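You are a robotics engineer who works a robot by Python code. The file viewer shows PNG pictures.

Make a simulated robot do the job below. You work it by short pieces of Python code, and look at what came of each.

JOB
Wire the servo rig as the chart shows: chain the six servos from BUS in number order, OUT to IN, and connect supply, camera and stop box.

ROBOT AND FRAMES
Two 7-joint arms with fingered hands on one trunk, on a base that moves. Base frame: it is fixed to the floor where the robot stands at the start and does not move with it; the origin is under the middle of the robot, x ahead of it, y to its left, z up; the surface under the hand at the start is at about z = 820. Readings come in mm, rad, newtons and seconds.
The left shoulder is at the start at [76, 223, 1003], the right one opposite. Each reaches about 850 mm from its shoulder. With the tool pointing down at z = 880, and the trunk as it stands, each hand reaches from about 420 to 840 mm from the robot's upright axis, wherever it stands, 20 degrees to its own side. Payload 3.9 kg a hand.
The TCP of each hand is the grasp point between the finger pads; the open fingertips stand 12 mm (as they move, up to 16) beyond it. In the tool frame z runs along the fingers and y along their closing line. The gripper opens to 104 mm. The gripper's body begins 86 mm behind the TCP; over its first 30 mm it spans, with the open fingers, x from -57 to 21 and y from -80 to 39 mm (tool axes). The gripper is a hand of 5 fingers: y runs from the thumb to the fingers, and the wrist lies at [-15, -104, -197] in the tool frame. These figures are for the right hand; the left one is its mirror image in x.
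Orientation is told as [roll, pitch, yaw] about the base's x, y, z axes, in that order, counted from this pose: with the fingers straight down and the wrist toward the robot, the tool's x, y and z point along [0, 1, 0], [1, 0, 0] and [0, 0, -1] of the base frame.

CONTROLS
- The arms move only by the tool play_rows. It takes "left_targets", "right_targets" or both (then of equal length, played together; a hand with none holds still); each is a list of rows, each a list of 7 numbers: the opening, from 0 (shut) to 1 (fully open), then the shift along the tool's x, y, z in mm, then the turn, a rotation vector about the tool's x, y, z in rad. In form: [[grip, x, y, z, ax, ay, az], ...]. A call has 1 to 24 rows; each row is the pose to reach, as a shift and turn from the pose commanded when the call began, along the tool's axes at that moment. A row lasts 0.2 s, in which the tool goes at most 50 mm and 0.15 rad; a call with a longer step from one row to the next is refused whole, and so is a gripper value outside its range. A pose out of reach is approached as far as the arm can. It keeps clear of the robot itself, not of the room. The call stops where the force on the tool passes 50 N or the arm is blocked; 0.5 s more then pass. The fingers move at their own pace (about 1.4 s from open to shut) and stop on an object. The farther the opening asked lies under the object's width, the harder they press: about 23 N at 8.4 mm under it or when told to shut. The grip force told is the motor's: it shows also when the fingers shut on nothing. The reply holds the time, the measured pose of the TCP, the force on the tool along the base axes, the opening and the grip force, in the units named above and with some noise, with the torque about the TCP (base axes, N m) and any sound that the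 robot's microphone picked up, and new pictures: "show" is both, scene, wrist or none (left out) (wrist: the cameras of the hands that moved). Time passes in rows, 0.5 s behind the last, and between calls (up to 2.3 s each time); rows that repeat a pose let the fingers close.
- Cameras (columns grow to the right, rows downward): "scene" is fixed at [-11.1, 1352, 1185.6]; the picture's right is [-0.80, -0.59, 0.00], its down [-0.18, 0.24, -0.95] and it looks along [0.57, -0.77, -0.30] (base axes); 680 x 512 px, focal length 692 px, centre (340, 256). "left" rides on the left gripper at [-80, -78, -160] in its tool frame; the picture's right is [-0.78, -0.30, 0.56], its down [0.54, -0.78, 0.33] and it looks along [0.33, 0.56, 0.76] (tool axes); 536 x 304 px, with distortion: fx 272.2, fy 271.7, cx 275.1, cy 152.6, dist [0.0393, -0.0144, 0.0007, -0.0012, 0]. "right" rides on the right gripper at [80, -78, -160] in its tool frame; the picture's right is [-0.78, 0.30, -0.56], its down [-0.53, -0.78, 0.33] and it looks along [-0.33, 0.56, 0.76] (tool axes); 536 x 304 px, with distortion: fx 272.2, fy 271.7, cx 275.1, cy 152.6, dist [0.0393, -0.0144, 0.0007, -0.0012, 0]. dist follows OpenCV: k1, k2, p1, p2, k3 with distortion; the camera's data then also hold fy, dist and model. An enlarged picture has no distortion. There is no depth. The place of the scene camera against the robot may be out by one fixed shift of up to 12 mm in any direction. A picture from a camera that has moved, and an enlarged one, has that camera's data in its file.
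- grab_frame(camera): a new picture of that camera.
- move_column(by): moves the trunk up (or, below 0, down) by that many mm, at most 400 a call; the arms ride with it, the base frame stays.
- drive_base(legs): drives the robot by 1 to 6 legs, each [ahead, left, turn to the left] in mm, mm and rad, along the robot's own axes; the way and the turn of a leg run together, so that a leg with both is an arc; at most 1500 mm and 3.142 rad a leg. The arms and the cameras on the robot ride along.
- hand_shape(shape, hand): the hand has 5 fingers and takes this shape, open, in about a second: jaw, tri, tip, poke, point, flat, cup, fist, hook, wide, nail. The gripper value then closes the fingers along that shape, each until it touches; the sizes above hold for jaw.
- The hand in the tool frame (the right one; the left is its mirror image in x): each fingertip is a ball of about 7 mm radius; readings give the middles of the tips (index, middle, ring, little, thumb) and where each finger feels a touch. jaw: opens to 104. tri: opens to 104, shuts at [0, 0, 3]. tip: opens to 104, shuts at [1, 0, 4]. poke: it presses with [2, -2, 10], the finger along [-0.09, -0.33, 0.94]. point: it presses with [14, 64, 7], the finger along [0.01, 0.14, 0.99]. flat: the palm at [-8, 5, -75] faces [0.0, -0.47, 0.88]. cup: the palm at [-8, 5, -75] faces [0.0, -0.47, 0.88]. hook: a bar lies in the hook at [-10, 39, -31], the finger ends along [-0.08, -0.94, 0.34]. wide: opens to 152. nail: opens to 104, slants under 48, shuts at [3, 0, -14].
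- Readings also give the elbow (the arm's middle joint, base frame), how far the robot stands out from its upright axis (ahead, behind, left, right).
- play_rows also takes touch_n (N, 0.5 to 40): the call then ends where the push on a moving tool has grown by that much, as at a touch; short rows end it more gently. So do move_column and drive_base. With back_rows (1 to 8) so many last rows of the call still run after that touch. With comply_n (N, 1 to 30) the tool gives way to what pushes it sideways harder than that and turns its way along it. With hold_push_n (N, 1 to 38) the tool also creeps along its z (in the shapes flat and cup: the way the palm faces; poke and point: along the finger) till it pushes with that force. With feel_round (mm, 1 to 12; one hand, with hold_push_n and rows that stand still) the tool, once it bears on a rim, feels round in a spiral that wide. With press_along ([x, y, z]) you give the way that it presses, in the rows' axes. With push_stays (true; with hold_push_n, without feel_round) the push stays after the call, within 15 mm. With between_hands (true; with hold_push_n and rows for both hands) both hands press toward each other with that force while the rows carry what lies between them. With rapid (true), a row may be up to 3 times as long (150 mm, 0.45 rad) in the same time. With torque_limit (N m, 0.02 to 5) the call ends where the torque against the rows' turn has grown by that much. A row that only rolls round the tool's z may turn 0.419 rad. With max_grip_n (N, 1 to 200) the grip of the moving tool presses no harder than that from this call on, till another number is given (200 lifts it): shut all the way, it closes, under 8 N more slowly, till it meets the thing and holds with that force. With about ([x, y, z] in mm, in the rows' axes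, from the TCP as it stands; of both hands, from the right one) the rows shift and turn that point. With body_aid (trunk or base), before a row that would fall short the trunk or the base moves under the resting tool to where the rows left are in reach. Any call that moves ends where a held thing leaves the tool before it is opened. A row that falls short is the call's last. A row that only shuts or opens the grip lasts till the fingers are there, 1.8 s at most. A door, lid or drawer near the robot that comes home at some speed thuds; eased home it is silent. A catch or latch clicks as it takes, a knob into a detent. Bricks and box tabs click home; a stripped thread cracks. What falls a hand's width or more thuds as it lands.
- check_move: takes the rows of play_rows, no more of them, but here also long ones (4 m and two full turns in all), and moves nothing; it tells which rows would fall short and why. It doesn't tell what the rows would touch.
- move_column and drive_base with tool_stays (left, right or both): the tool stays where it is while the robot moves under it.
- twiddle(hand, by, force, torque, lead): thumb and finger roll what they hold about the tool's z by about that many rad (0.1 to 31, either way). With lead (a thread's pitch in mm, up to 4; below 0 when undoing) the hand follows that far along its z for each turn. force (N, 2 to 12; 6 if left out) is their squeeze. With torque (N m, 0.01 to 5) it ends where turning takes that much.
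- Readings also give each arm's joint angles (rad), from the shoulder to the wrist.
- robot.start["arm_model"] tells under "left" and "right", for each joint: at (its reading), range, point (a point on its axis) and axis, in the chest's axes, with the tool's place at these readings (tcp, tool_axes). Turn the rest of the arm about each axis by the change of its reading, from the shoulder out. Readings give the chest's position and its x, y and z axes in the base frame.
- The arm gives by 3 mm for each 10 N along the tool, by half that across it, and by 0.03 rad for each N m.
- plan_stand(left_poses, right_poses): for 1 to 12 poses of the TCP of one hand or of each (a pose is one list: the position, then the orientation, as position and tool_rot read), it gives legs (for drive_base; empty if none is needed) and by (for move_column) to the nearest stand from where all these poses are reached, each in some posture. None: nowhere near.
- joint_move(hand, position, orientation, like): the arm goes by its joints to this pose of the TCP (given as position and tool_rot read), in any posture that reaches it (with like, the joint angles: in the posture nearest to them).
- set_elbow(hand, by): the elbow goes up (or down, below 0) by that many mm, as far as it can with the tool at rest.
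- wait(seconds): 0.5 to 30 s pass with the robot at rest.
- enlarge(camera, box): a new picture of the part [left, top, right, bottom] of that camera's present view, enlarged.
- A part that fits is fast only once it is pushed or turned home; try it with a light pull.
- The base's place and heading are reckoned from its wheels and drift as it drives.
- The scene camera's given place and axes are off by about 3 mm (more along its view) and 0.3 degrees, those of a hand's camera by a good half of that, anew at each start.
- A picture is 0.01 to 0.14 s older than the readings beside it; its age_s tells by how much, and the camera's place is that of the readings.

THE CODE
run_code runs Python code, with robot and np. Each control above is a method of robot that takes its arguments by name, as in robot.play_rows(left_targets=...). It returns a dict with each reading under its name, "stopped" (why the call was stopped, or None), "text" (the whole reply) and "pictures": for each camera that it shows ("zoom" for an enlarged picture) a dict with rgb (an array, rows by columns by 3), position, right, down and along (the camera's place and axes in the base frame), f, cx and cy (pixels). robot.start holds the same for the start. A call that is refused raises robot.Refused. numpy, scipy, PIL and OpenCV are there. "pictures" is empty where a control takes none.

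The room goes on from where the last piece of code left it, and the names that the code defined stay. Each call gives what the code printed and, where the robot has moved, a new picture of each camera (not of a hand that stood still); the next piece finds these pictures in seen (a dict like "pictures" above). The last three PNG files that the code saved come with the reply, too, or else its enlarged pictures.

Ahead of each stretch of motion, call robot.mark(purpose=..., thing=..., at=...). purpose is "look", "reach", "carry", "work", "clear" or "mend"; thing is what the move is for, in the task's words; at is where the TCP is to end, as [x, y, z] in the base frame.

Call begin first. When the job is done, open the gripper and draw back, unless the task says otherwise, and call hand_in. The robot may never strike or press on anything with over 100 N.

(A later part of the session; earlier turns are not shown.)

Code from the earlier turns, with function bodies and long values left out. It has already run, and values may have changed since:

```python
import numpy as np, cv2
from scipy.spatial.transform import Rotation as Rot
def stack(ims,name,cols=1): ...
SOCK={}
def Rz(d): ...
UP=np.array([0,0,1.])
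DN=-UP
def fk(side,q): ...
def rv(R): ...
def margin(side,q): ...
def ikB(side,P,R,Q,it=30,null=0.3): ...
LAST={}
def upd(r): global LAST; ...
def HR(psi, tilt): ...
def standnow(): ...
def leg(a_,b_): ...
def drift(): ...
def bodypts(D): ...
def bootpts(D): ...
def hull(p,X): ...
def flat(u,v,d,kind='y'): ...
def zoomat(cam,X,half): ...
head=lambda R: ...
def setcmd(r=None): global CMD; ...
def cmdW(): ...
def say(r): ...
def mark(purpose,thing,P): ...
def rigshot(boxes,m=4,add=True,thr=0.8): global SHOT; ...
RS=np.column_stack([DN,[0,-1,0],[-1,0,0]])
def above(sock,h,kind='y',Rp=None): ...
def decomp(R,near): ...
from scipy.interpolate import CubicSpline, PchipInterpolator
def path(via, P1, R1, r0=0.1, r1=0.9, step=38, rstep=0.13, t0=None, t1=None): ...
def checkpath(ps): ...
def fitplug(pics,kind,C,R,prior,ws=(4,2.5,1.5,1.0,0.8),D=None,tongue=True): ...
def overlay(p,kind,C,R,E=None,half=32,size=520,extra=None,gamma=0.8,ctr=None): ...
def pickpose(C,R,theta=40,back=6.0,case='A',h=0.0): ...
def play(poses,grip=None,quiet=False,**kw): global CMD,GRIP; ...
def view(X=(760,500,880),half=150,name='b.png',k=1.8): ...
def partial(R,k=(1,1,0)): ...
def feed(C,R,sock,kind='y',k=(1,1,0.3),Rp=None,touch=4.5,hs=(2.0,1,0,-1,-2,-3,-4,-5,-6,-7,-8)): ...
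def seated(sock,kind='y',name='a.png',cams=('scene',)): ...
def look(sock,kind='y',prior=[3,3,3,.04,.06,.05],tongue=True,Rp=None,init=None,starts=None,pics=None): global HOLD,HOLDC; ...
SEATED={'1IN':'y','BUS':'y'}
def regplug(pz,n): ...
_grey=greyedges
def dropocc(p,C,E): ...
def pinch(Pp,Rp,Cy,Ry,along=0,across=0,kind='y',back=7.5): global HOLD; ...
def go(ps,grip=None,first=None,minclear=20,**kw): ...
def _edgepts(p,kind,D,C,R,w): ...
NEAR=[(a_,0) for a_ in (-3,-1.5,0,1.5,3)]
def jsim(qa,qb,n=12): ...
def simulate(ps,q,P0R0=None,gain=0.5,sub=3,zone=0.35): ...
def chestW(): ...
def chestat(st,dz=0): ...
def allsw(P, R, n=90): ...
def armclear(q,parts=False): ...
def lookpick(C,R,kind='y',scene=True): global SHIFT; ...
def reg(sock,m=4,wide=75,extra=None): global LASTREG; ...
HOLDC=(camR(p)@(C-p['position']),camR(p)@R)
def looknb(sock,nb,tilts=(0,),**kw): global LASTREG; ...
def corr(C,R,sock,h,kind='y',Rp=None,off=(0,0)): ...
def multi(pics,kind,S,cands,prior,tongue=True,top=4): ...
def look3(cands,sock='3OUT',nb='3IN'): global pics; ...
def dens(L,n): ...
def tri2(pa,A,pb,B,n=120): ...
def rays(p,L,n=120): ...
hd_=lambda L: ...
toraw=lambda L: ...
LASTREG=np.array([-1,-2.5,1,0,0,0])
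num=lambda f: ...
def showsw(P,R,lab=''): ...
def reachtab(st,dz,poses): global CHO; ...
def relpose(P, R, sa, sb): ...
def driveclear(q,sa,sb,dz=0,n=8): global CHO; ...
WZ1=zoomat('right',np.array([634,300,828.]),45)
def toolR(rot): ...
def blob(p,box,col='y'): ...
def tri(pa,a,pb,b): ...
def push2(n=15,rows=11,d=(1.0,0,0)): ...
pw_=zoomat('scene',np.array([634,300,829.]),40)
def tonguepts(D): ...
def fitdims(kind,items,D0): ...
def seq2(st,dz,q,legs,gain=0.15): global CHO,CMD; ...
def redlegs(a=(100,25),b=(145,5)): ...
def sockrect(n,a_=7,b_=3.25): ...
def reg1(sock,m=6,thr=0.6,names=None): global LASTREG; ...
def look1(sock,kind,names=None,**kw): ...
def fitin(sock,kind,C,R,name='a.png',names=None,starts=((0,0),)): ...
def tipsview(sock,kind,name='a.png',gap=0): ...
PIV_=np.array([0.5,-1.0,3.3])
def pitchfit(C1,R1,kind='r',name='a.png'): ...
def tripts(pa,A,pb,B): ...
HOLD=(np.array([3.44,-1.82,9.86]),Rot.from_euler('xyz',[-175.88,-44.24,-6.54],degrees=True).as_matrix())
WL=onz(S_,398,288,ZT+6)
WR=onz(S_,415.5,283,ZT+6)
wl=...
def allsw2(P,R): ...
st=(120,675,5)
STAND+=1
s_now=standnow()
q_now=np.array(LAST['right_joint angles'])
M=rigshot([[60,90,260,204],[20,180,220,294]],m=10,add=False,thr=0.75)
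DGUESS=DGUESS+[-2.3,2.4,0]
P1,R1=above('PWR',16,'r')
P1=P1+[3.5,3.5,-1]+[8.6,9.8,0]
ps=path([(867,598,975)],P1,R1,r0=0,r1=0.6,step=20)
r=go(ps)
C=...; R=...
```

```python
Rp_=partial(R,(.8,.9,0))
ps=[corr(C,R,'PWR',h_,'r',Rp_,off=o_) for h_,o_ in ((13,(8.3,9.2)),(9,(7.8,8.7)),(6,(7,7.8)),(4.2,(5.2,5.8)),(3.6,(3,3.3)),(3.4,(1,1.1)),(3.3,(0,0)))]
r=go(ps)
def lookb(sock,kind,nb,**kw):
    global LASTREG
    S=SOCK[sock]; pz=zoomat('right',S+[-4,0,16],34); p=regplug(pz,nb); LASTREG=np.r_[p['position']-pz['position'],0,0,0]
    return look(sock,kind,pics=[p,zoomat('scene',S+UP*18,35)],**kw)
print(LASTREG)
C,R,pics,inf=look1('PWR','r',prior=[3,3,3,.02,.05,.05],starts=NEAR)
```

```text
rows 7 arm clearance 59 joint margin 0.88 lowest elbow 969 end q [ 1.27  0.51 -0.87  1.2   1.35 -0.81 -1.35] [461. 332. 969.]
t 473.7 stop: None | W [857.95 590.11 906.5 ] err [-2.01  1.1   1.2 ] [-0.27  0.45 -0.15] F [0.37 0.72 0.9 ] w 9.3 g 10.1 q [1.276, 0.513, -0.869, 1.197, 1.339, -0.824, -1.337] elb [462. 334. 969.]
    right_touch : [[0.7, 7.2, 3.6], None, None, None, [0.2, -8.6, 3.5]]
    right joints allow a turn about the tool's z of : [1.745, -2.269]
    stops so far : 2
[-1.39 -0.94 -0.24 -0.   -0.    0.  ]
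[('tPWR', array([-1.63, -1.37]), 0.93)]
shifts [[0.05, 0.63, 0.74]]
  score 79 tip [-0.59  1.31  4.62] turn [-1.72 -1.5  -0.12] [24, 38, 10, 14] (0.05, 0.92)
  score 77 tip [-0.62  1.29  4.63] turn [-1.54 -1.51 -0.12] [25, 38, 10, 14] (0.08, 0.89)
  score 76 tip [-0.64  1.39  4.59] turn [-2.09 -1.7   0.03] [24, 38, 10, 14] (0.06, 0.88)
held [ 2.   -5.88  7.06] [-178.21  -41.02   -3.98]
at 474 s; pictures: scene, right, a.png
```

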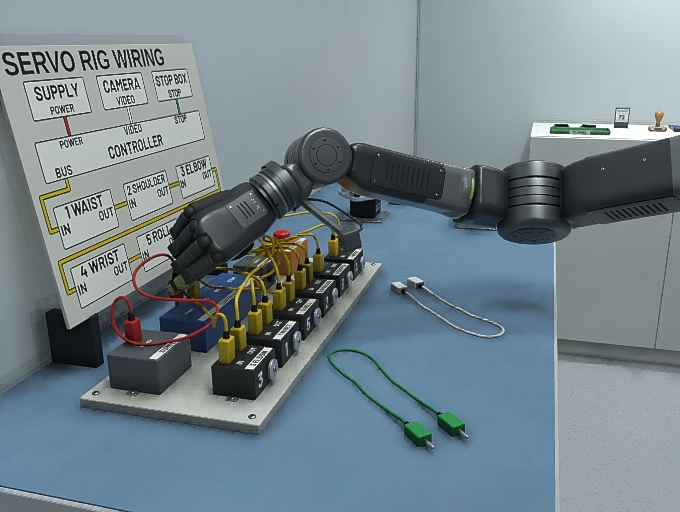

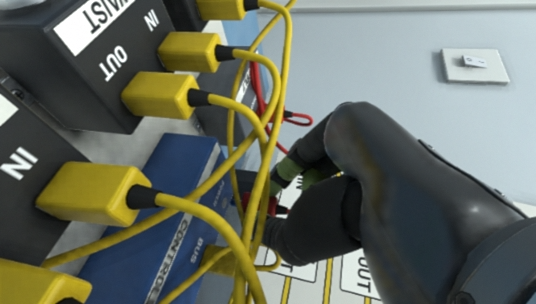

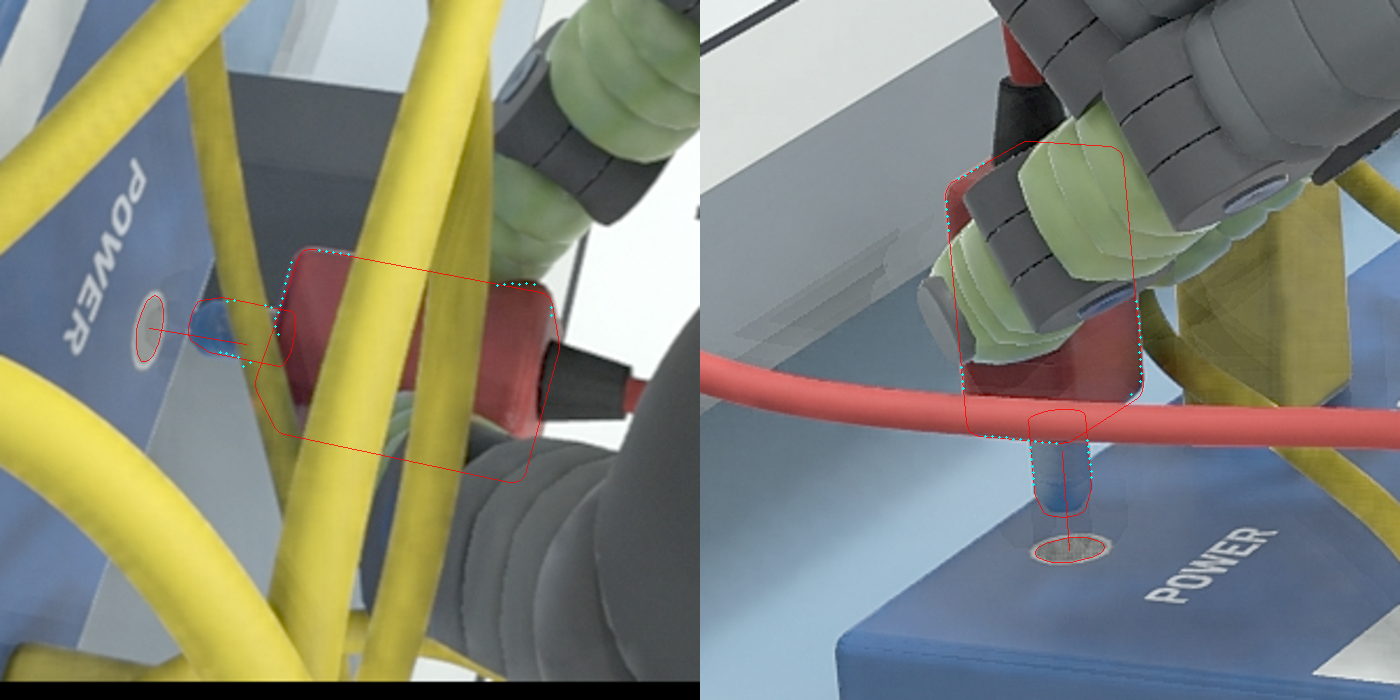

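```python
mark('work','red plug into controller POWER',SOCK['PWR']+[-3,0,19])
d=feed(C+[-0.2,0.2,0],R,'PWR','r',k=(0,.6,0),hs=(3,2,1,0,-1,-2,-3,-4,-5,-6,-7,-8))
def push3(n,rows,roll,d=(0,0,0),nr=5):
    Pc,Rc=cmdW(); m0=Pc+Rc@PIV_; ps=[]
    for i in range(rows):
        k_=min(1,(i+1)/nr); R_=Rc@Rz(roll*k_); ps.append((m0+np.array(d,float)*k_-R_@PIV_,R_))
    r=play(ps,hold_push_n=n,press_along=[float(v) for v in Rc.T@DN]); print(r['right_fingertips'][0],r['right_fingertips'][4]); return r
if d<-2: r=push3(11,8,9,(-0.3,-1.0,0),nr=4)
C,R=fitin('PWR','r',SOCK['PWR']+UP*(21.8-4),RS,starts=((0,0),(4,4),(-4,0)))
```

```text
t 476.5 stop: None | W [858.01 588.81 896.4 ] err [-0.29  0.21  2.57] [ 0.39 -0.13  0.14] F [0.1  1.14 4.  ] w 7.2 g 23.1 q [1.246, 0.517, -0.862, 1.204, 1.339, -0.791, -1.361] elb [460. 331. 961.]
    right_touch : [[0.9, 7.9, 4.3], None, None, None, [-2.5, -7.4, 2.9]]
    right joints allow a turn about the tool's z of : [1.571, -2.443]
    stops so far : 2
depth by arm -5.5
t 478.4 stop: None | W [856.49 587.88 891.2 ] err [-1.32  0.17 -5.3 ] [-0.18 -0.64 -0.06] F [-1.77  0.97  9.5 ] w 7.0 g 23.0 q [1.182, 0.532, -0.838, 1.264, 1.251, -0.682, -1.19] elb [451. 326. 947.]
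    right_mean force : [-2.04, 0.86, 9.37]
    right_touch : [[0.0, 9.4, 4.4], None, None, None, [-3.5, -6.6, 1.9]]
    right joints allow a turn about the tool's z of : [1.396, -2.618]
    stops so far : 2
[1.1, 11.2, 4.9] [-5.5, -11.1, 2.0]
[('tPWR', array([-1.36,  0.34]), 0.72)]
shifts [[0.35, -0.71, 0.3]]
64 tip [-0.16  0.31 -5.54] turn [0.37 1.05 2.21] [24, 42, 7, 8] (0.09, 0.79)
64 tip [-0.15  0.27 -5.51] turn [0.58 1.13 2.22] [25, 41, 8, 8] (0.09, 0.78)
64 tip [-0.28  0.18 -5.39] turn [ 1.08  0.83 -0.34] [25, 42, 8, 7] (0.12, 0.78)
at 478 s; pictures: scene, right, a.png
```

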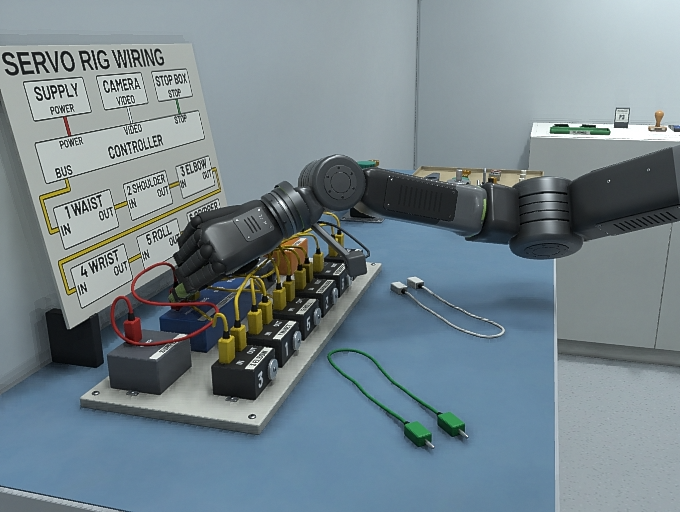

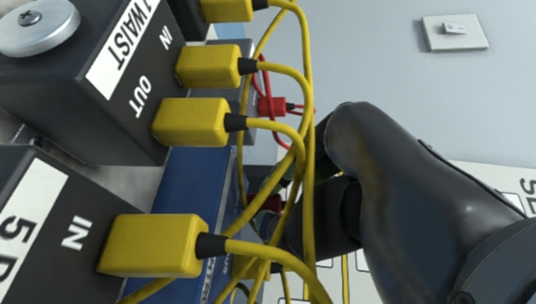

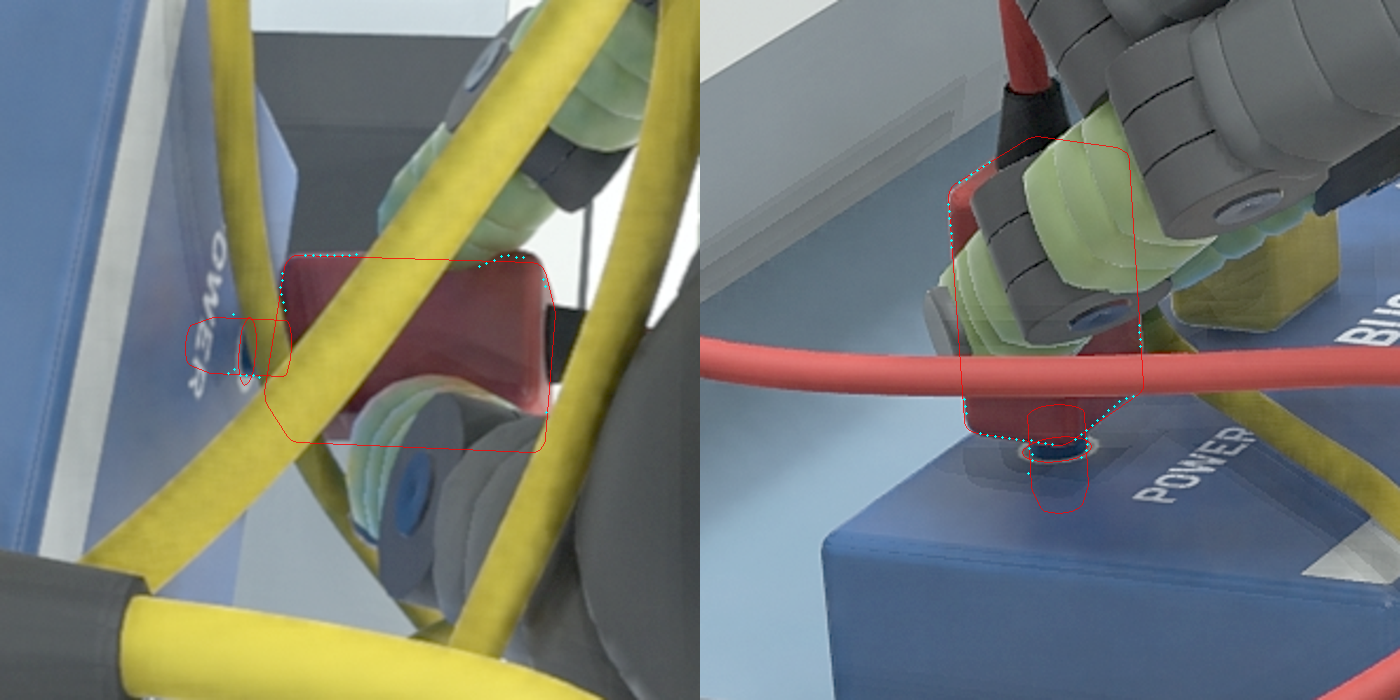

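```python
r=push3(18,9,4,(-0.3,-0.3,0),nr=3)
g_,im=seated('PWR','r',cams=('scene','right'))
```

```text
t 480.4 stop: None | W [855.61 586.93 885.1 ] err [-0.62 -0.6  -6.14] [ 0.44 -0.57 -0.01] F [-2.42 -0.49 15.8 ] w 6.8 g 23.3 q [1.136, 0.534, -0.819, 1.281, 1.21, -0.616, -1.126] elb [442. 325. 935.]
    right_mean force : [-1.88, -0.1, 14.43]
    right_touch : [[-0.7, 8.7, 3.6], None, None, None, [-6.4, -5.5, 1.3]]
    right joints allow a turn about the tool's z of : [1.222, -2.618]
    heard : snap
    stops so far : 2
[1.1, 11.2, 4.9] [-9.1, -8.9, 0.3]
PWR gap 0.19 [42, 0] (0.03, 0.98)
at 480 s; pictures: scene, right, a.png
```

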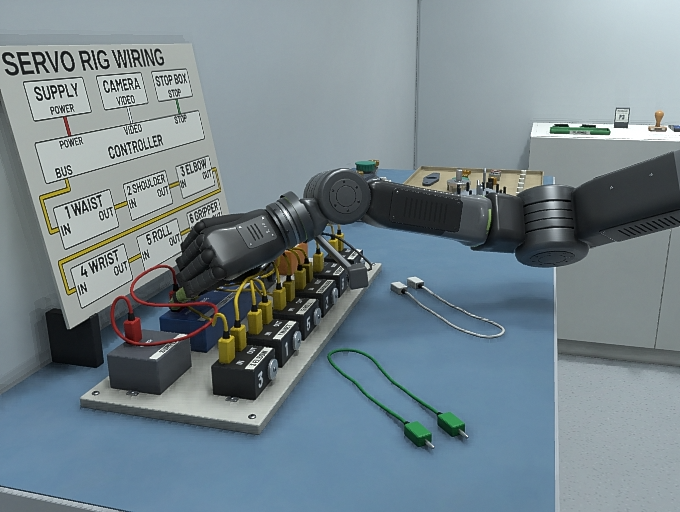

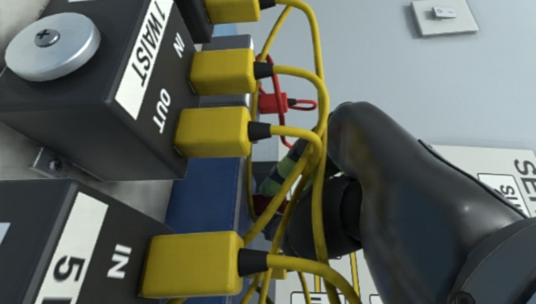

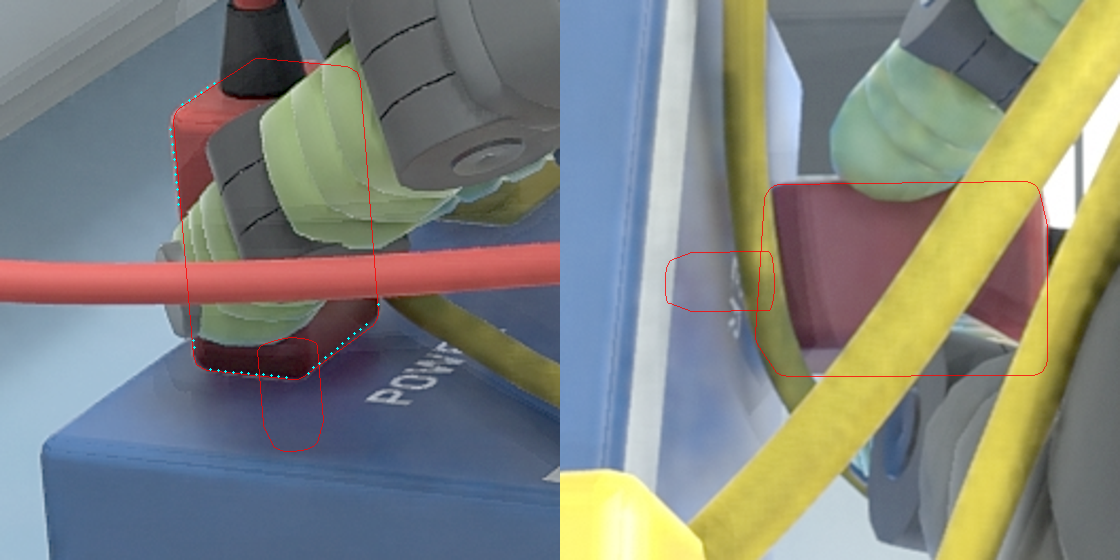

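```python
SEATED['PWR']='r'
def release2(out=70,up=115,side=0,Rend=None):
    Pc,Rc=cmdW(); f_=max(LAST['right_force'][2],0); dz=np.array([-0.15,0,0.6])*f_; Rend=HR(180,-42) if Rend is None else Rend; w=rv(Rc.T@Rend)
    ds=np.array([[0,0,0],[0,0,.02],[-.07,0,.08],[-.22,.1,.22],[-.45,.35,.45],[-.72,.7,.72],[-1,1,1]])*[out,side,up]; ks=[0,.05,.2,.4,.6,.8,1]; fs=[.75,1,1,1,1,1,1]
    return [(Pc+dz*f+d_,Rc@Rot.from_rotvec(w*k_).as_matrix()) for d_,k_,f in zip(ds,ks,fs)]
rl=release2(80,125,0)
mark('clear','red plug in controller POWER',rl[-1][0])
r=go(rl,grip=[0.17,0.18,0.19,0.2,0.21,0.22,0.23],minclear=5)
ims=[seated(s_,SEATED[s_],name=None)[1] for s_ in ('PWR','SUP','BUS')]; stack(ims,'a.png',cols=3)
view((820,500,910),140,'b.png')
```

```text
rows 7 arm clearance 30 joint margin 0.83 lowest elbow 940 end q [ 1.46  0.62 -0.86  1.51  1.32 -1.18 -1.  ] [ 461.  300. 1026.]
t 483.1 stop: None | W [ 777.22  587.36 1007.6 ] err [  3.98   0.44 -11.98] [-0.57  0.98 -0.  ] F [ 0.25 -1.05  0.1 ] w 24.8 g 0.1 q [1.436, 0.607, -0.852, 1.497, 1.304, -1.185, -1.007] elb [ 462.  304. 1018.]
    right joints allow a turn about the tool's z of : [3.491, -2.443]
    stops so far : 2
PWR gap 0.23 [81, 0] (0.04, 1.0)
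SUP gap 0.11 [81, 0] (0.04, 0.95)
BUS gap 0.31 [64, 0] (0.07, 1.0)
at 483 s; pictures: scene, right, a.png, b.png
```

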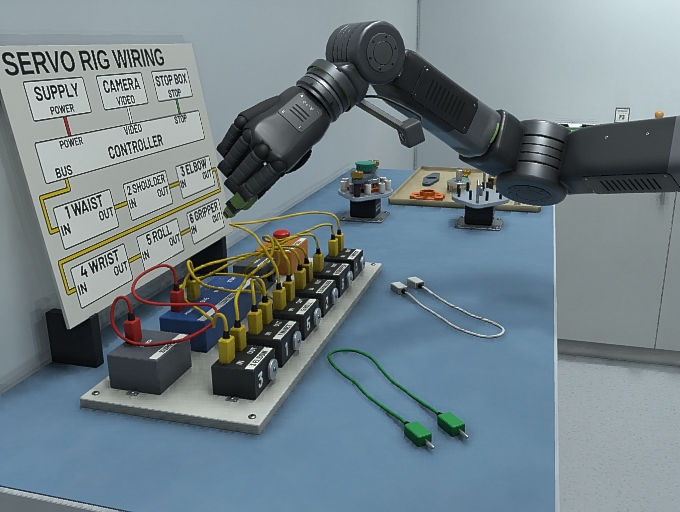

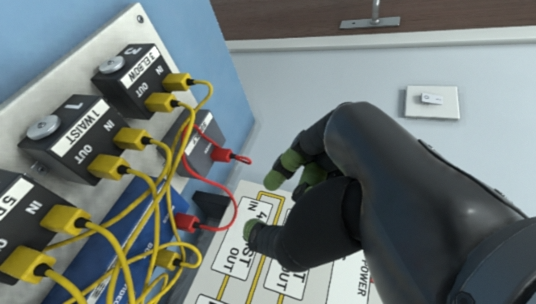

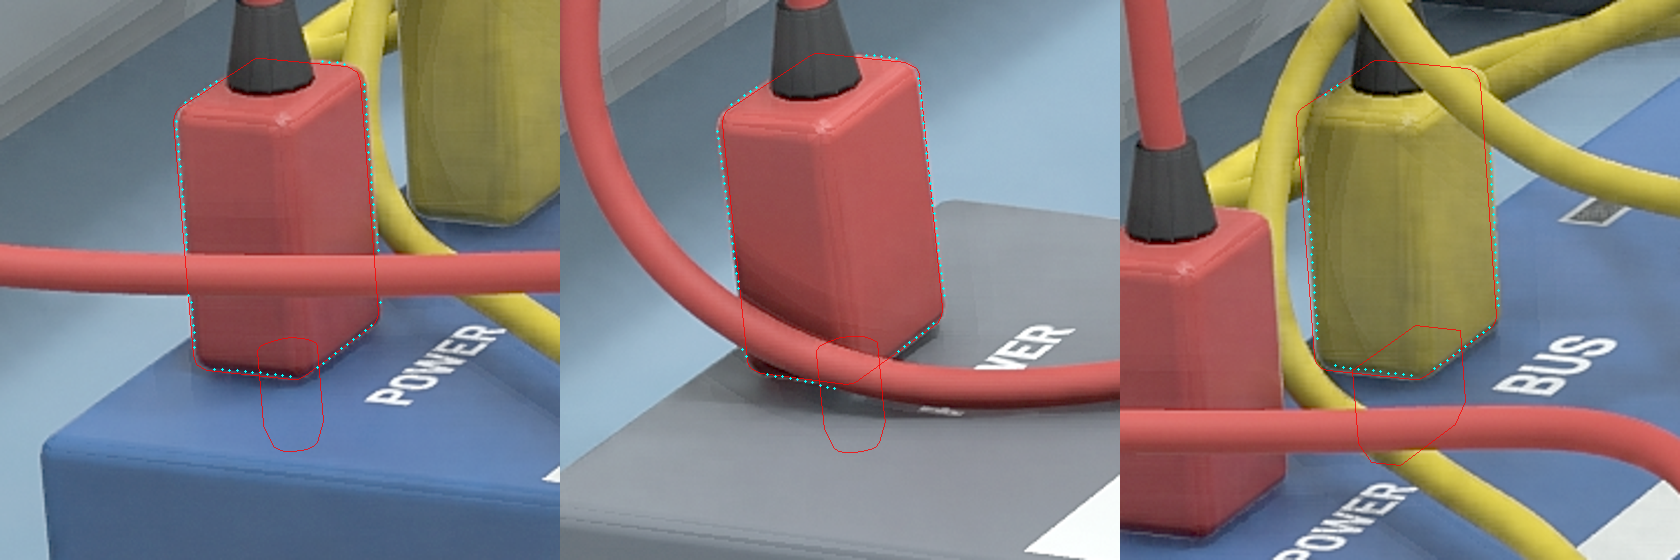

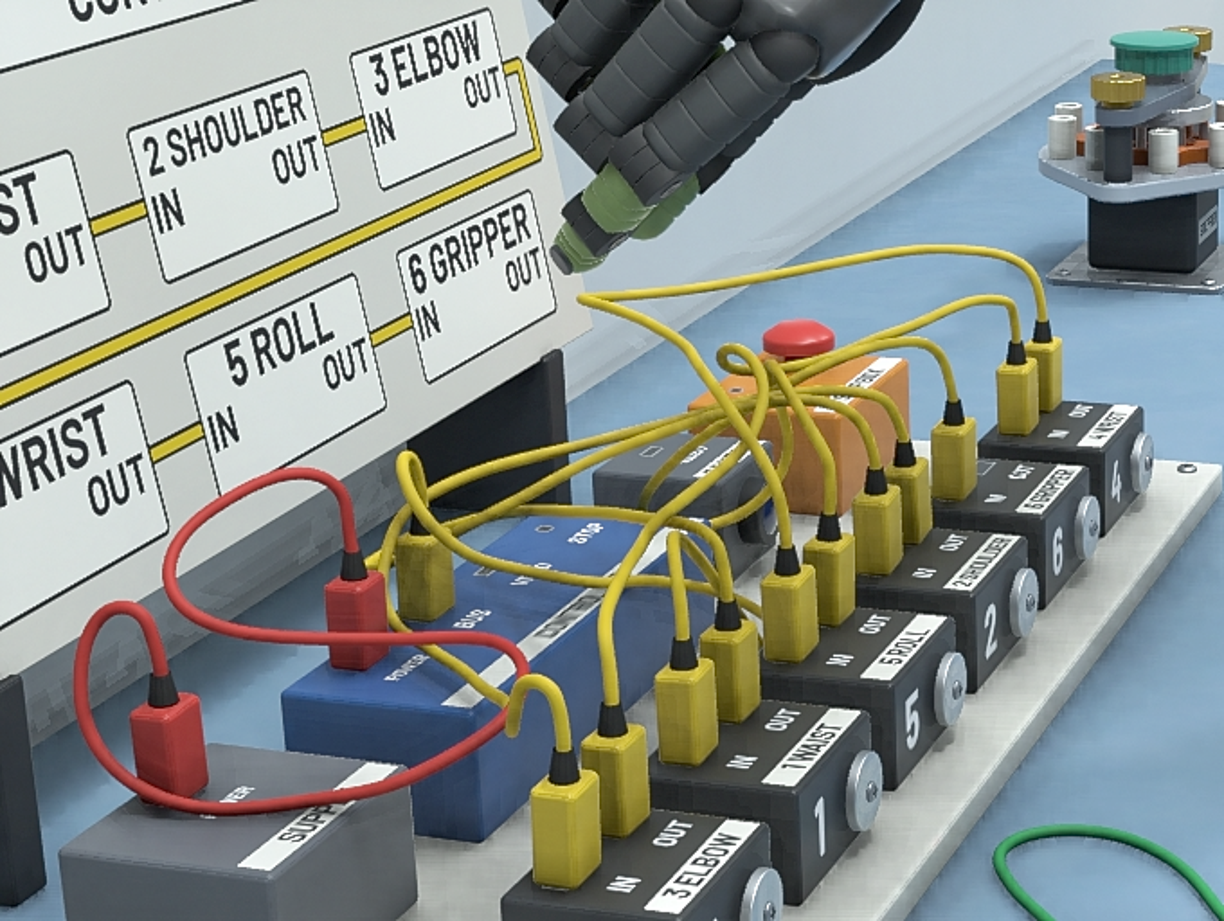

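```python
def edgepts(p,kind,D,C,R,w):
    if kind!='w': return dropocc(p,C,_edgepts(p,kind,D,C,R,w))
    dv=(C-p['position'])/np.linalg.norm(C-p['position']); ax=dv@R[:,0]
    occ=[hull(p,f_(D)@R.T+C).astype(np.float32) for f_,on in ((tonguepts,ax<-0.12),(bootpts,True)) if on]
    return dropocc(p,C,_grey(p,bodypts(D)@R.T+C,occ,w,p['f']/np.linalg.norm(C-p['position'])))
ims=[]
for p,x in [(WZ1,(644,318,-25)),(WZ1,(632,283,-25)),(pw_,(644,314,-25)),(pw_,(630,280,-25))]:
    C,R=flat(*x,'w'); C,R,inf=fitplug([p],'w',C,R,[6,6,.15,.01,.01,.25],ws=(2,1.5,1,.8,.6),tongue=True); print(C,round(head(R),1),inf['n'],inf['med']); ims.append(overlay(p,'w',C,R,half=26,size=420))
WP=[]
for X in (WL,WR):
    p=zoomat('scene',X,32); outs=[]
    for hd in (-40,-50,-60):
        for dv in (-5,0,5):
            C,R=flat(X[0]-0.2*dv,X[1]+dv,hd,'w'); C,R,inf=fitplug([p],'w',C,R,[6,6,.15,.01,.01,.25],ws=(2,1.5,1,.8,.6),tongue=False); outs.append((sum(inf['n'])*inf['med'][1] if inf['med'] else 0,C,R,inf,list(p['E'])))
    outs.sort(key=lambda o:-o[0]); _,C,R,inf,p['E']=outs[0]; print([(round(o[0]),o[1].round(1).tolist(),round(head(o[2]),1)) for o in outs[:3]]); ims.append(overlay(p,'w',C,R,half=26,size=420)); WP.append((C,R))
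stack(ims,'a.png',cols=3)
```

```text
[643.57 317.78 827.77] -24.1 [109, 20] (0.08, 0.98)
[631.32 282.89 827.77] -21.8 [108, 21] (0.04, 0.96)
[644.01 313.39 827.76] -27.8 [93, 6] (0.23, 0.63)
[629.37 281.72 827.75] -34.7 [87, 2] (0.09, 0.88)
[(80, [648.0, 315.1, 827.7], np.float64(-47.9)), (79, [648.0, 315.1, 827.7], np.float64(-49.5)), (72, [647.8, 314.7, 827.7], np.float64(-46.9))]
[(82, [628.7, 285.5, 827.7], np.float64(-46.9)), (82, [628.7, 285.6, 827.8], np.float64(-46.9)), (81, [628.7, 285.6, 827.8], np.float64(-47.0))]
at 483 s; pictures: a.png
```

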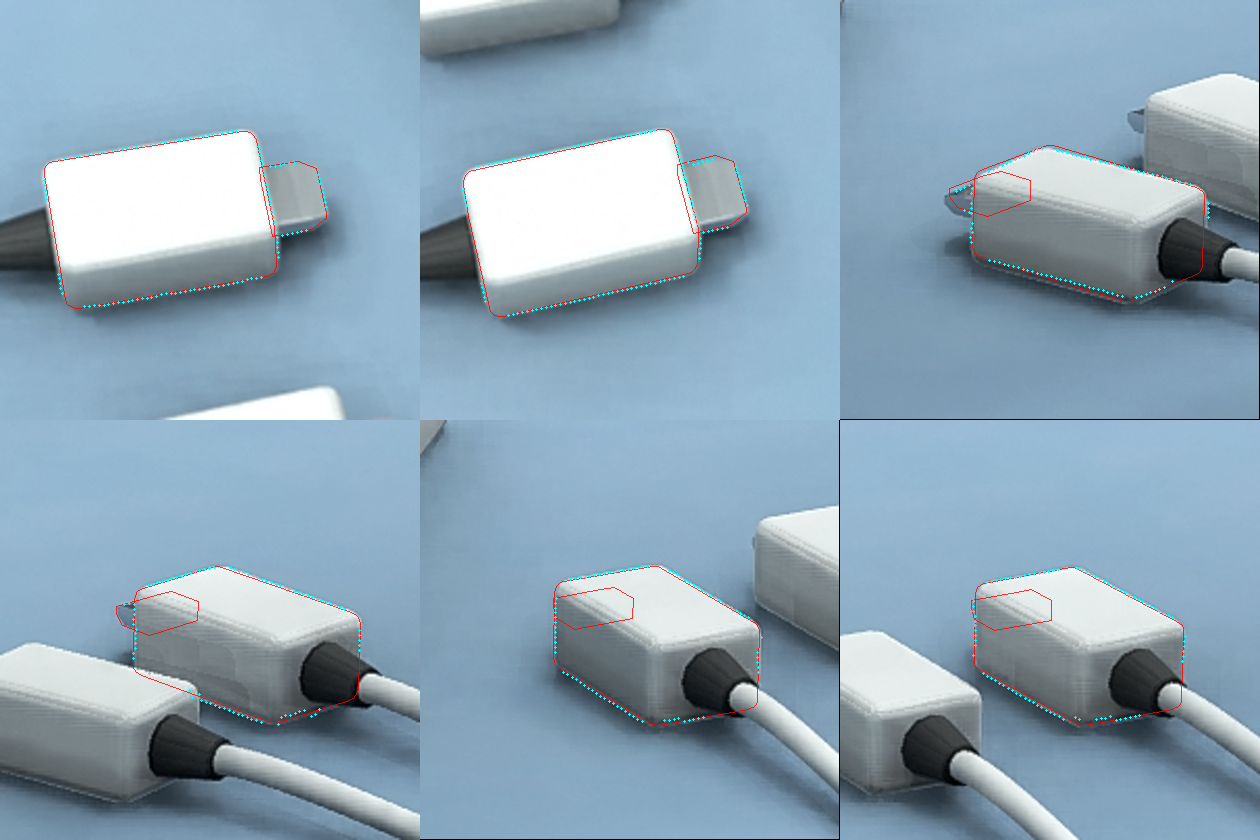

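```python
c_now,Cm_now=chestW(); s_now=standnow(); q_now=np.array(LAST['right_joint angles'])
Cy,Ry=WP[1]; Ry=Rz(-44)
for dz in (0,80):
  for th in (42,36):
    CHO=chestat(s_now,dz)
    try:
        o=[x for x in allsw2(*pickpose(Cy,Ry,th,6.5,'A')) if x[3]>20]; o.sort(key=lambda x:-x[2]); print(dz,th,[(x[0].round(2).tolist(),round(x[2],2),x[1].round().tolist(),round(x[3])) for x in o[:2]])
    finally: CHO=None
```

```text
0 42 [([2.02, 0.72, -2.39, 1.78, 1.29, -1.79, -2.59], np.float64(0.18), [442.0, 271.0, 1146.0], 58), ([1.97, 0.75, -2.31, 1.78, 1.24, -1.84, -2.61], np.float64(0.17), [439.0, 262.0, 1133.0], 58)]
0 36 [([2.03, 0.75, -2.36, 1.75, 1.34, -1.77, -2.71], np.float64(0.21), [436.0, 263.0, 1148.0], 69), ([1.99, 0.78, -2.29, 1.75, 1.3, -1.82, -2.72], np.float64(0.19), [433.0, 256.0, 1136.0], 69)]
80 42 [([1.76, 0.7, -2.29, 1.66, 1.15, -1.75, -2.54], np.float64(0.26), [454.0, 276.0, 1161.0], 58), ([1.76, 0.71, -2.28, 1.66, 1.15, -1.75, -2.55], np.float64(0.26), [454.0, 276.0, 1160.0], 58)]
80 36 [([1.78, 0.73, -2.27, 1.64, 1.22, -1.72, -2.66], np.float64(0.29), [449.0, 269.0, 1167.0], 69), ([1.78, 0.73, -2.27, 1.64, 1.21, -1.72, -2.66], np.float64(0.29), [449.0, 269.0, 1167.0], 69)]
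at 483 s; pictures: none, as the robot has not moved
```

```python
Pp,Rp=pickpose(Cy,Ry,42,6.5,'A')
o=[x for x in allsw2(Pp+UP*30,Rp) if x[3]>20]; o.sort(key=lambda x:-x[2]); qh=o[0][0]; print(qh,o[0][2])
jsim(q_now,qh,10)
def jrows(qa,qb,n):
    c,Cm=chestW(); out=[]
    for t in np.linspace(0,1,n+1)[1:]:
        s_=t; q=np.array(qa)+(np.array(qb)-qa)*s_; p,R_,_,_=fk('right',q); out.append((Cm@p+c,Cm@R_))
    return out
# high pose for hanging the cable
for hp,hr in [((520,500,1275),(175,5)),((520,500,1275),(175,-10)),((520,500,1275),(190,-10))]:
    o=[x for x in allsw(np.array(hp,float),HR(*hr)) if x[0][0]>1]; o.sort(key=lambda x:-x[2]); print(hp,hr,[(x[0].round(2).tolist(),round(x[2],2),x[1].round().tolist()) for x in o[:2]])
qH=o[0][0]; jsim(qh,qH,10)
```

```text
[ 2.09  0.74 -2.37  1.81  1.31 -1.83 -2.63] 0.17356345954685226
0.0 tcp [ 776.  585. 1008.] off line 0 elbow [ 463.  303. 1019.] cam [ 611.  507. 1077.] clear 139
0.1 tcp [764. 582. 982.] off line 23 elbow [ 465.  301. 1035.] cam [ 607.  500. 1063.] clear 155
0.2 tcp [753. 572. 957.] off line 40 elbow [ 466.  299. 1050.] cam [ 606.  488. 1055.] clear 152
0.3 tcp [742. 554. 934.] off line 53 elbow [ 465.  296. 1065.] cam [ 608.  474. 1051.] clear 135
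0.4 tcp [731. 529. 913.] off line 60 elbow [ 464.  293. 1080.] cam [ 611.  460. 1051.] clear 119
0.5 tcp [719. 499. 895.] off line 63 elbow [ 461.  289. 1095.] cam [ 616.  447. 1053.] clear 104
0.6 tcp [705. 464. 881.] off line 61 elbow [ 458.  285. 1109.] cam [ 622.  435. 1055.] clear 92
0.7 tcp [689. 425. 870.] off line 54 elbow [ 453.  280. 1122.] cam [ 628.  423. 1055.] clear 84
0.8 tcp [671. 382. 863.] off line 41 elbow [ 447.  275. 1136.] cam [ 634.  412. 1053.] clear 80
0.9 tcp [648. 338. 861.] off line 23 elbow [ 441.  270. 1148.] cam [ 639.  399. 1046.] clear 82
1.0 tcp [622. 293. 864.] off line 0 elbow [ 433.  265. 1161.] cam [ 642.  382. 1036.] clear 88
(520, 500, 1275) (175, 5) [([2.58, 0.75, -1.67, 1.23, 2.57, -1.78, -0.52], np.float64(0.23), [357.0, 258.0, 1273.0]), ([2.58, 0.76, -1.66, 1.23, 2.57, -1.78, -0.52], np.float64(0.23), [358.0, 258.0, 1272.0])]
(520, 500, 1275) (175, -10) [([2.61, 0.84, -1.57, 1.41, 2.4, -1.66, -0.56], np.float64(0.35), [341.0, 237.0, 1264.0]), ([2.62, 0.84, -1.59, 1.41, 2.41, -1.65, -0.56], np.float64(0.35), [340.0, 237.0, 1265.0])]
(520, 500, 1275) (190, -10) [([2.61, 0.8, -1.64, 1.31, 2.55, -1.73, -0.83], np.float64(0.28), [347.0, 247.0, 1270.0]), ([2.61, 0.8, -1.64, 1.31, 2.55, -1.73, -0.83], np.float64(0.28), [347.0, 247.0, 1270.0])]
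0.0 tcp [622. 293. 864.] off line 0 elbow [ 433.  265. 1161.] cam [ 642.  382. 1036.] clear 88
0.1 tcp [631. 307. 894.] off line 16 elbow [ 428.  263. 1174.] cam [ 635.  373. 1077.] clear 99
0.2 tcp [637. 324. 925.] off line 30 elbow [ 422.  262. 1186.] cam [ 623.  367. 1115.] clear 125
0.3 tcp [639. 343. 959.] off line 40 elbow [ 415.  261. 1199.] cam [ 607.  366. 1150.] clear 161
0.4 tcp [638. 364. 994.] off line 48 elbow [ 407.  259. 1210.] cam [ 588.  369. 1183.] clear 204
0.5 tcp [ 632.  388. 1033.] off line 53 elbow [ 399.  257. 1222.] cam [ 567.  375. 1216.] clear 250
0.6 tcp [ 622.  413. 1075.] off line 54 elbow [ 390.  256. 1233.] cam [ 544.  384. 1251.] clear 295
0.7 tcp [ 607.  438. 1120.] off line 51 elbow [ 380.  254. 1243.] cam [ 520.  393. 1289.] clear 298
0.8 tcp [ 585.  462. 1169.] off line 42 elbow [ 370.  252. 1253.] cam [ 493.  401. 1330.] clear 299
0.9 tcp [ 556.  483. 1221.] off line 25 elbow [ 359.  249. 1262.] cam [ 462.  406. 1373.] clear 299
1.0 tcp [ 520.  500. 1275.] off line 0 elbow [ 347.  247. 1270.] cam [ 429.  405. 1419.] clear 299
at 483 s; pictures: none, as the robot has not moved
```

```python
def jpath(qa,qb,via,P1,R1,r0=0.0,r1=0.9,step=36,rstep=0.13):
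    # positions along a spline, orientations as along a joint interpolation
    P0_,R0_=cmdW(); c,Cm=chestW(); X=np.array([P0_]+[np.array(v,float) for v in via]+[P1]); d=np.r_[0,np.cumsum(np.linalg.norm(np.diff(X,axis=0),axis=1)+1e-6)]; d/=d[-1]
    s=np.linspace(0,1,200); P=PchipInterpolator(d,X)(s); k=np.clip((s-r0)/(r1-r0),0,1); k=0.6*k+0.4*k*k*(3-2*k)
    Rq=lambda t:Cm@fk('right',np.array(qa)+(np.array(qb)-qa)*t)[1]; e0=rv(Rq(0).T@R0_); e1=rv(Rq(1).T@R1)
    Rs=[Rq(t)@Rot.from_rotvec(e0*(1-t)+e1*t).as_matrix() for t in k]
    dl=np.linalg.norm(np.diff(P,axis=0),axis=1); dr=np.array([np.linalg.norm(rv(Rs[i].T@Rs[i+1])) for i in range(199)])
    L=np.r_[0,np.cumsum(dl)]; lim=np.minimum(step,8+np.sqrt(22*np.minimum(L,L[-1]-L)))[1:]; cost=np.r_[0,np.cumsum(np.maximum(dl/lim,dr/rstep))]; n=int(np.ceil(cost[-1]))
    idx=[min(199,int(np.searchsorted(cost,cost[-1]*(i+1)/n-1e-9))) for i in range(n)]; idx[-1]=199
    return [(P[i],Rs[i]) for i in idx]
ps=jpath(q_now,qh,[(700,520,985),(650,410,930),Pp+[0,25,50]],Pp+UP*18,Rp,r0=0.05,r1=0.95)
print(len(ps),checkpath(ps))
for g_,z_ in ((0,0.35),(0.3,0.55),(1.0,0.55)):
    o=simulate(ps,q_now,gain=g_,zone=z_); print(g_)
    for (p_,r_),(a_,e_) in list(zip(ps,o))[::-1][::3][::-1]: print('  ',p_.round(),np.round(decomp(r_,240)[:2]),a_.round(2),e_.round(),round(armclear(a_)))
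```

```text
24 every row is in reach
0
   [728. 551. 997.] [187. -44.] [ 1.43  0.74 -0.88  1.7   1.33 -1.31 -1.11] [ 441.  266. 1024.] 144
   [699. 519. 985.] [200. -45.] [ 1.49  0.8  -0.97  1.8   1.34 -1.48 -1.33] [ 434.  252. 1039.] 159
   [681. 487. 970.] [219. -39.] [ 1.54  0.83 -1.06  1.85  1.32 -1.64 -1.57] [ 429.  245. 1050.] 170
   [666. 453. 952.] [253.  -3.] [ 1.58  0.85 -1.18  1.9   1.27 -1.8  -1.83] [ 426.  240. 1058.] 178
   [654. 420. 935.] [285.  36.] [ 1.61  0.86 -1.3   1.92  1.21 -1.94 -2.07] [ 424.  238. 1063.] 166
   [639. 381. 917.] [304.  45.] [ 1.67  0.88 -1.49  1.92  1.17 -2.01 -2.32] [ 421.  234. 1075.] 145
   [624. 334. 895.] [313.  44.] [ 1.85  0.88 -1.86  1.9   1.18 -2.01 -2.54] [ 420.  234. 1107.] 119
   [622. 293. 852.] [316.  42.] [ 1.87  0.84 -2.09  1.8   1.14 -1.99 -2.68] [ 426.  241. 1108.] 76
0.3
   [728. 551. 997.] [187. -44.] [ 1.43  0.74 -0.88  1.7   1.33 -1.31 -1.11] [ 441.  266. 1024.] 144
   [699. 519. 985.] [200. -45.] [ 1.49  0.8  -0.97  1.8   1.34 -1.48 -1.33] [ 434.  252. 1039.] 159
   [681. 487. 970.] [219. -39.] [ 1.55  0.83 -1.08  1.85  1.33 -1.63 -1.57] [ 429.  244. 1054.] 174
   [666. 453. 952.] [253.  -3.] [ 1.63  0.86 -1.25  1.9   1.3  -1.76 -1.82] [ 424.  237. 1070.] 182
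   [654. 420. 935.] [285.  36.] [ 1.72  0.88 -1.45  1.92  1.27 -1.86 -2.04] [ 422.  234. 1086.] 166
   [639. 381. 917.] [304.  45.] [ 1.82  0.88 -1.68  1.92  1.24 -1.95 -2.28] [ 420.  234. 1104.] 146
   [624. 334. 895.] [313.  44.] [ 1.91  0.86 -1.94  1.9   1.22 -2.01 -2.52] [ 421.  237. 1120.] 121
   [622. 293. 852.] [316.  42.] [ 1.93  0.82 -2.18  1.8   1.19 -1.94 -2.66] [ 429.  246. 1122.] 76
1.0
   [728. 551. 997.] [187. -44.] [ 1.43  0.74 -0.88  1.7   1.33 -1.31 -1.11] [ 441.  266. 1024.] 144
   [699. 519. 985.] [200. -45.] [ 1.49  0.8  -0.97  1.8   1.34 -1.48 -1.33] [ 434.  252. 1039.] 159
   [681. 487. 970.] [219. -39.] [ 1.59  0.85 -1.13  1.85  1.35 -1.6  -1.56] [ 427.  241. 1062.] 182
   [666. 453. 952.] [253.  -3.] [ 1.74  0.88 -1.39  1.9   1.35 -1.69 -1.8 ] [ 421.  233. 1091.] 182
   [654. 420. 935.] [285.  36.] [ 1.91  0.88 -1.69  1.92  1.36 -1.73 -2.01] [ 417.  234. 1124.] 166
   [639. 381. 917.] [304.  45.] [ 2.1   0.82 -2.04  1.92  1.39 -1.75 -2.23] [ 417.  245. 1163.] 146
   [624. 334. 895.] [313.  44.] [ 2.15  0.77 -2.26  1.9   1.37 -1.82 -2.46] [ 423.  258. 1174.] 121
   [622. 293. 852.] [316.  42.] [ 2.04  0.75 -2.35  1.8   1.28 -1.83 -2.62] [ 434.  262. 1150.] 76
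at 483 s; pictures: scene
```

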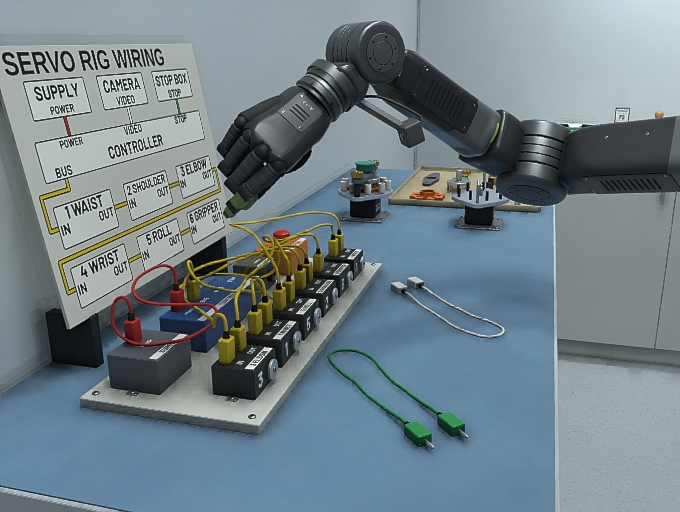

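```python
Cy,Ry=WP[0][0],Rz(-44)
Pp,Rp=pickpose(Cy,Ry,42,6.5,'A')
o=[x for x in allsw2(Pp+UP*20,Rp) if x[3]>20]; o.sort(key=lambda x:-x[2]); qh=o[0][0]; print(qh,o[0][2],o[0][3])
ps=jpath(q_now,qh,[(700,525,985),(660,425,930),Pp+[-2,22,48]],Pp+UP*18,Rp,r0=0.05,r1=0.95)
mark('reach','white camera cable',Pp)
r=go(ps,grip=0.215,first=len(ps)//2)
if r: Cy,Ry=lookpick(Cy,Ry,kind='w',scene=False)
```

```text
[ 2.03  0.63 -2.35  1.71  1.36 -1.82 -2.61] 0.19122874710510973 65.895078794926
rows 23 arm clearance 66 joint margin 0.0 lowest elbow 1016 end q [ 1.85  0.74 -2.08  1.71  1.19 -1.99 -2.67] [ 447.  269. 1108.]
t 488.2 stop: None | W [641.3  324.45 849.7 ] err [ 0.31  1.8  -2.06] [ 0.16  0.25 -0.08] F [ 0.31 -0.33  0.4 ] w 20.7 g 0.1 q [1.936, 0.689, -2.21, 1.705, 1.271, -1.902, -2.641] elb [ 452.  284. 1131.]
    right joints allow a turn about the tool's z of : [4.887, -0.698]
    stops so far : 2
hand camera sees plug at [648.27 317.99 827.75] -47.2 [72, 0] (0.09, 0.96)
pinch point in plug axes by hand camera [-5.67 -0.17 19.57] heading error 3.2
at 488 s; pictures: scene, right, a.png
```

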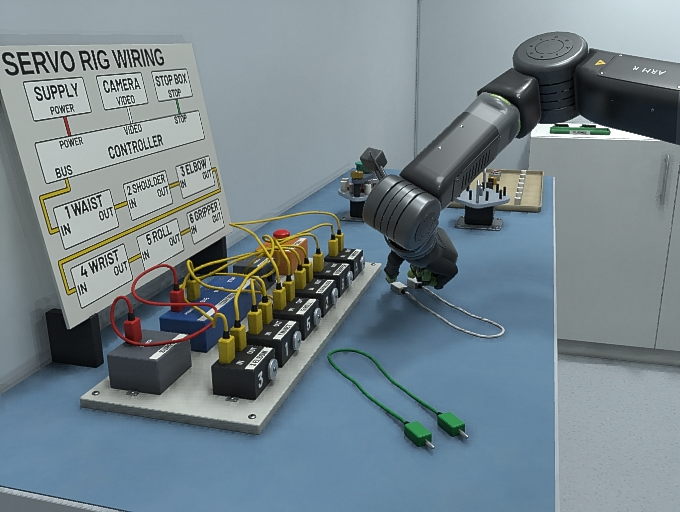

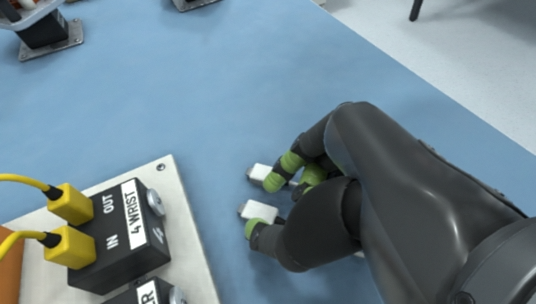

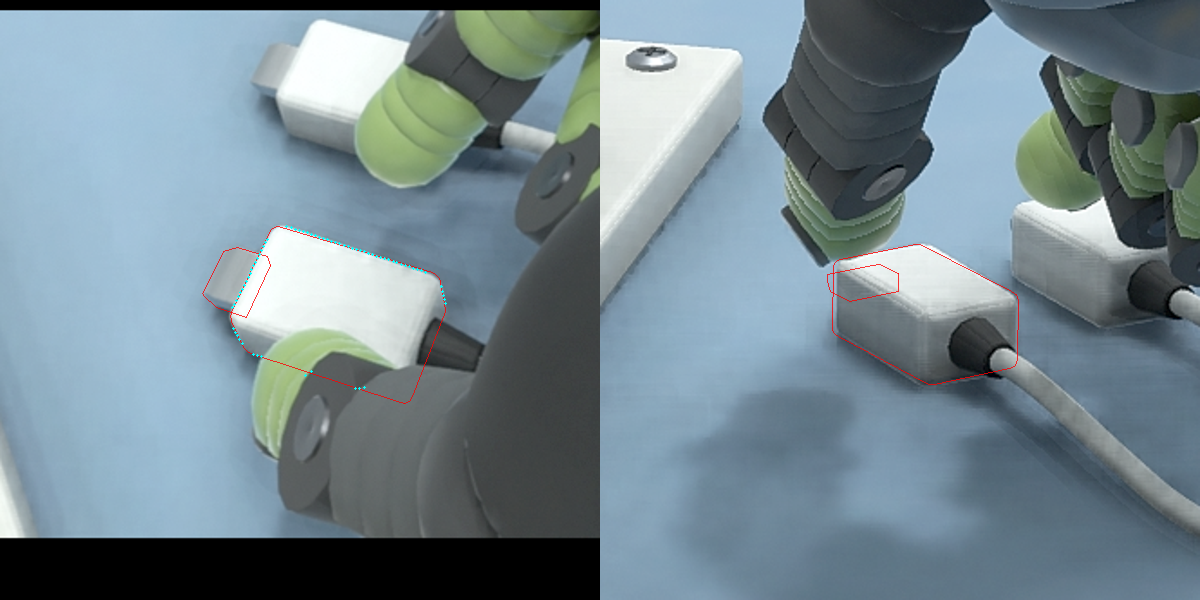

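```python
o=pinch(Pp,Rz(-3)@Rp,Cy,Ry,along=-0.6,across=1.3,kind='w',back=6.3)
```

```text
t 491.0 stop: stopped in row 10 (right hand): the force on the tool changed by as much as was asked; the commanded pose now lies on the row's line, as far along as the tool got | W [641.63 324.75 831.1 ] err [-0.22 -1.02  1.35] [ 0.04 -0.12  0.17] F [-0.1   0.89  0.4 ] w 22.1 g 0.1 q [1.883, 0.661, -2.203, 1.649, 1.285, -1.897, -2.599] elb [ 461.  290. 1118.]
    right_touch : [None, None, None, None, [-4.7, -21.8, 12.1]]
    right joints allow a turn about the tool's z of : [4.712, -0.698]
    stops so far : 2
    stopped in row 10 (right hand) : the force on the tool changed by as much as was asked; the commanded pose now lies on the row's line, as far along as the tool got
touch height error -2.7
t 492.7 stop: None | W [642.04 324.71 830.8 ] err [ 0.41 -0.04 -0.3 ] [0. 0. 0.] F [0.4  0.49 0.2 ] w 13.0 g 10.3 q [1.881, 0.66, -2.203, 1.648, 1.285, -1.895, -2.599] elb [ 459.  292. 1116.]
    right_mean force : [-0.18, -0.02, 0.54]
    right_touch : [[1.2, 7.9, 4.2], None, None, None, [-0.3, -8.5, 2.3]]
    right joints allow a turn about the tool's z of : [4.712, -0.698]
    stops so far : 2
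[1.0, 13.1, 3.5] [1.1, -12.9, 2.8]
held (hand cam) [4.95 0.17 7.4 ] [179.13 -42.08   0.13] [88, 0] (0.07, 0.85)
at 493 s; pictures: scene, right, c.png
```

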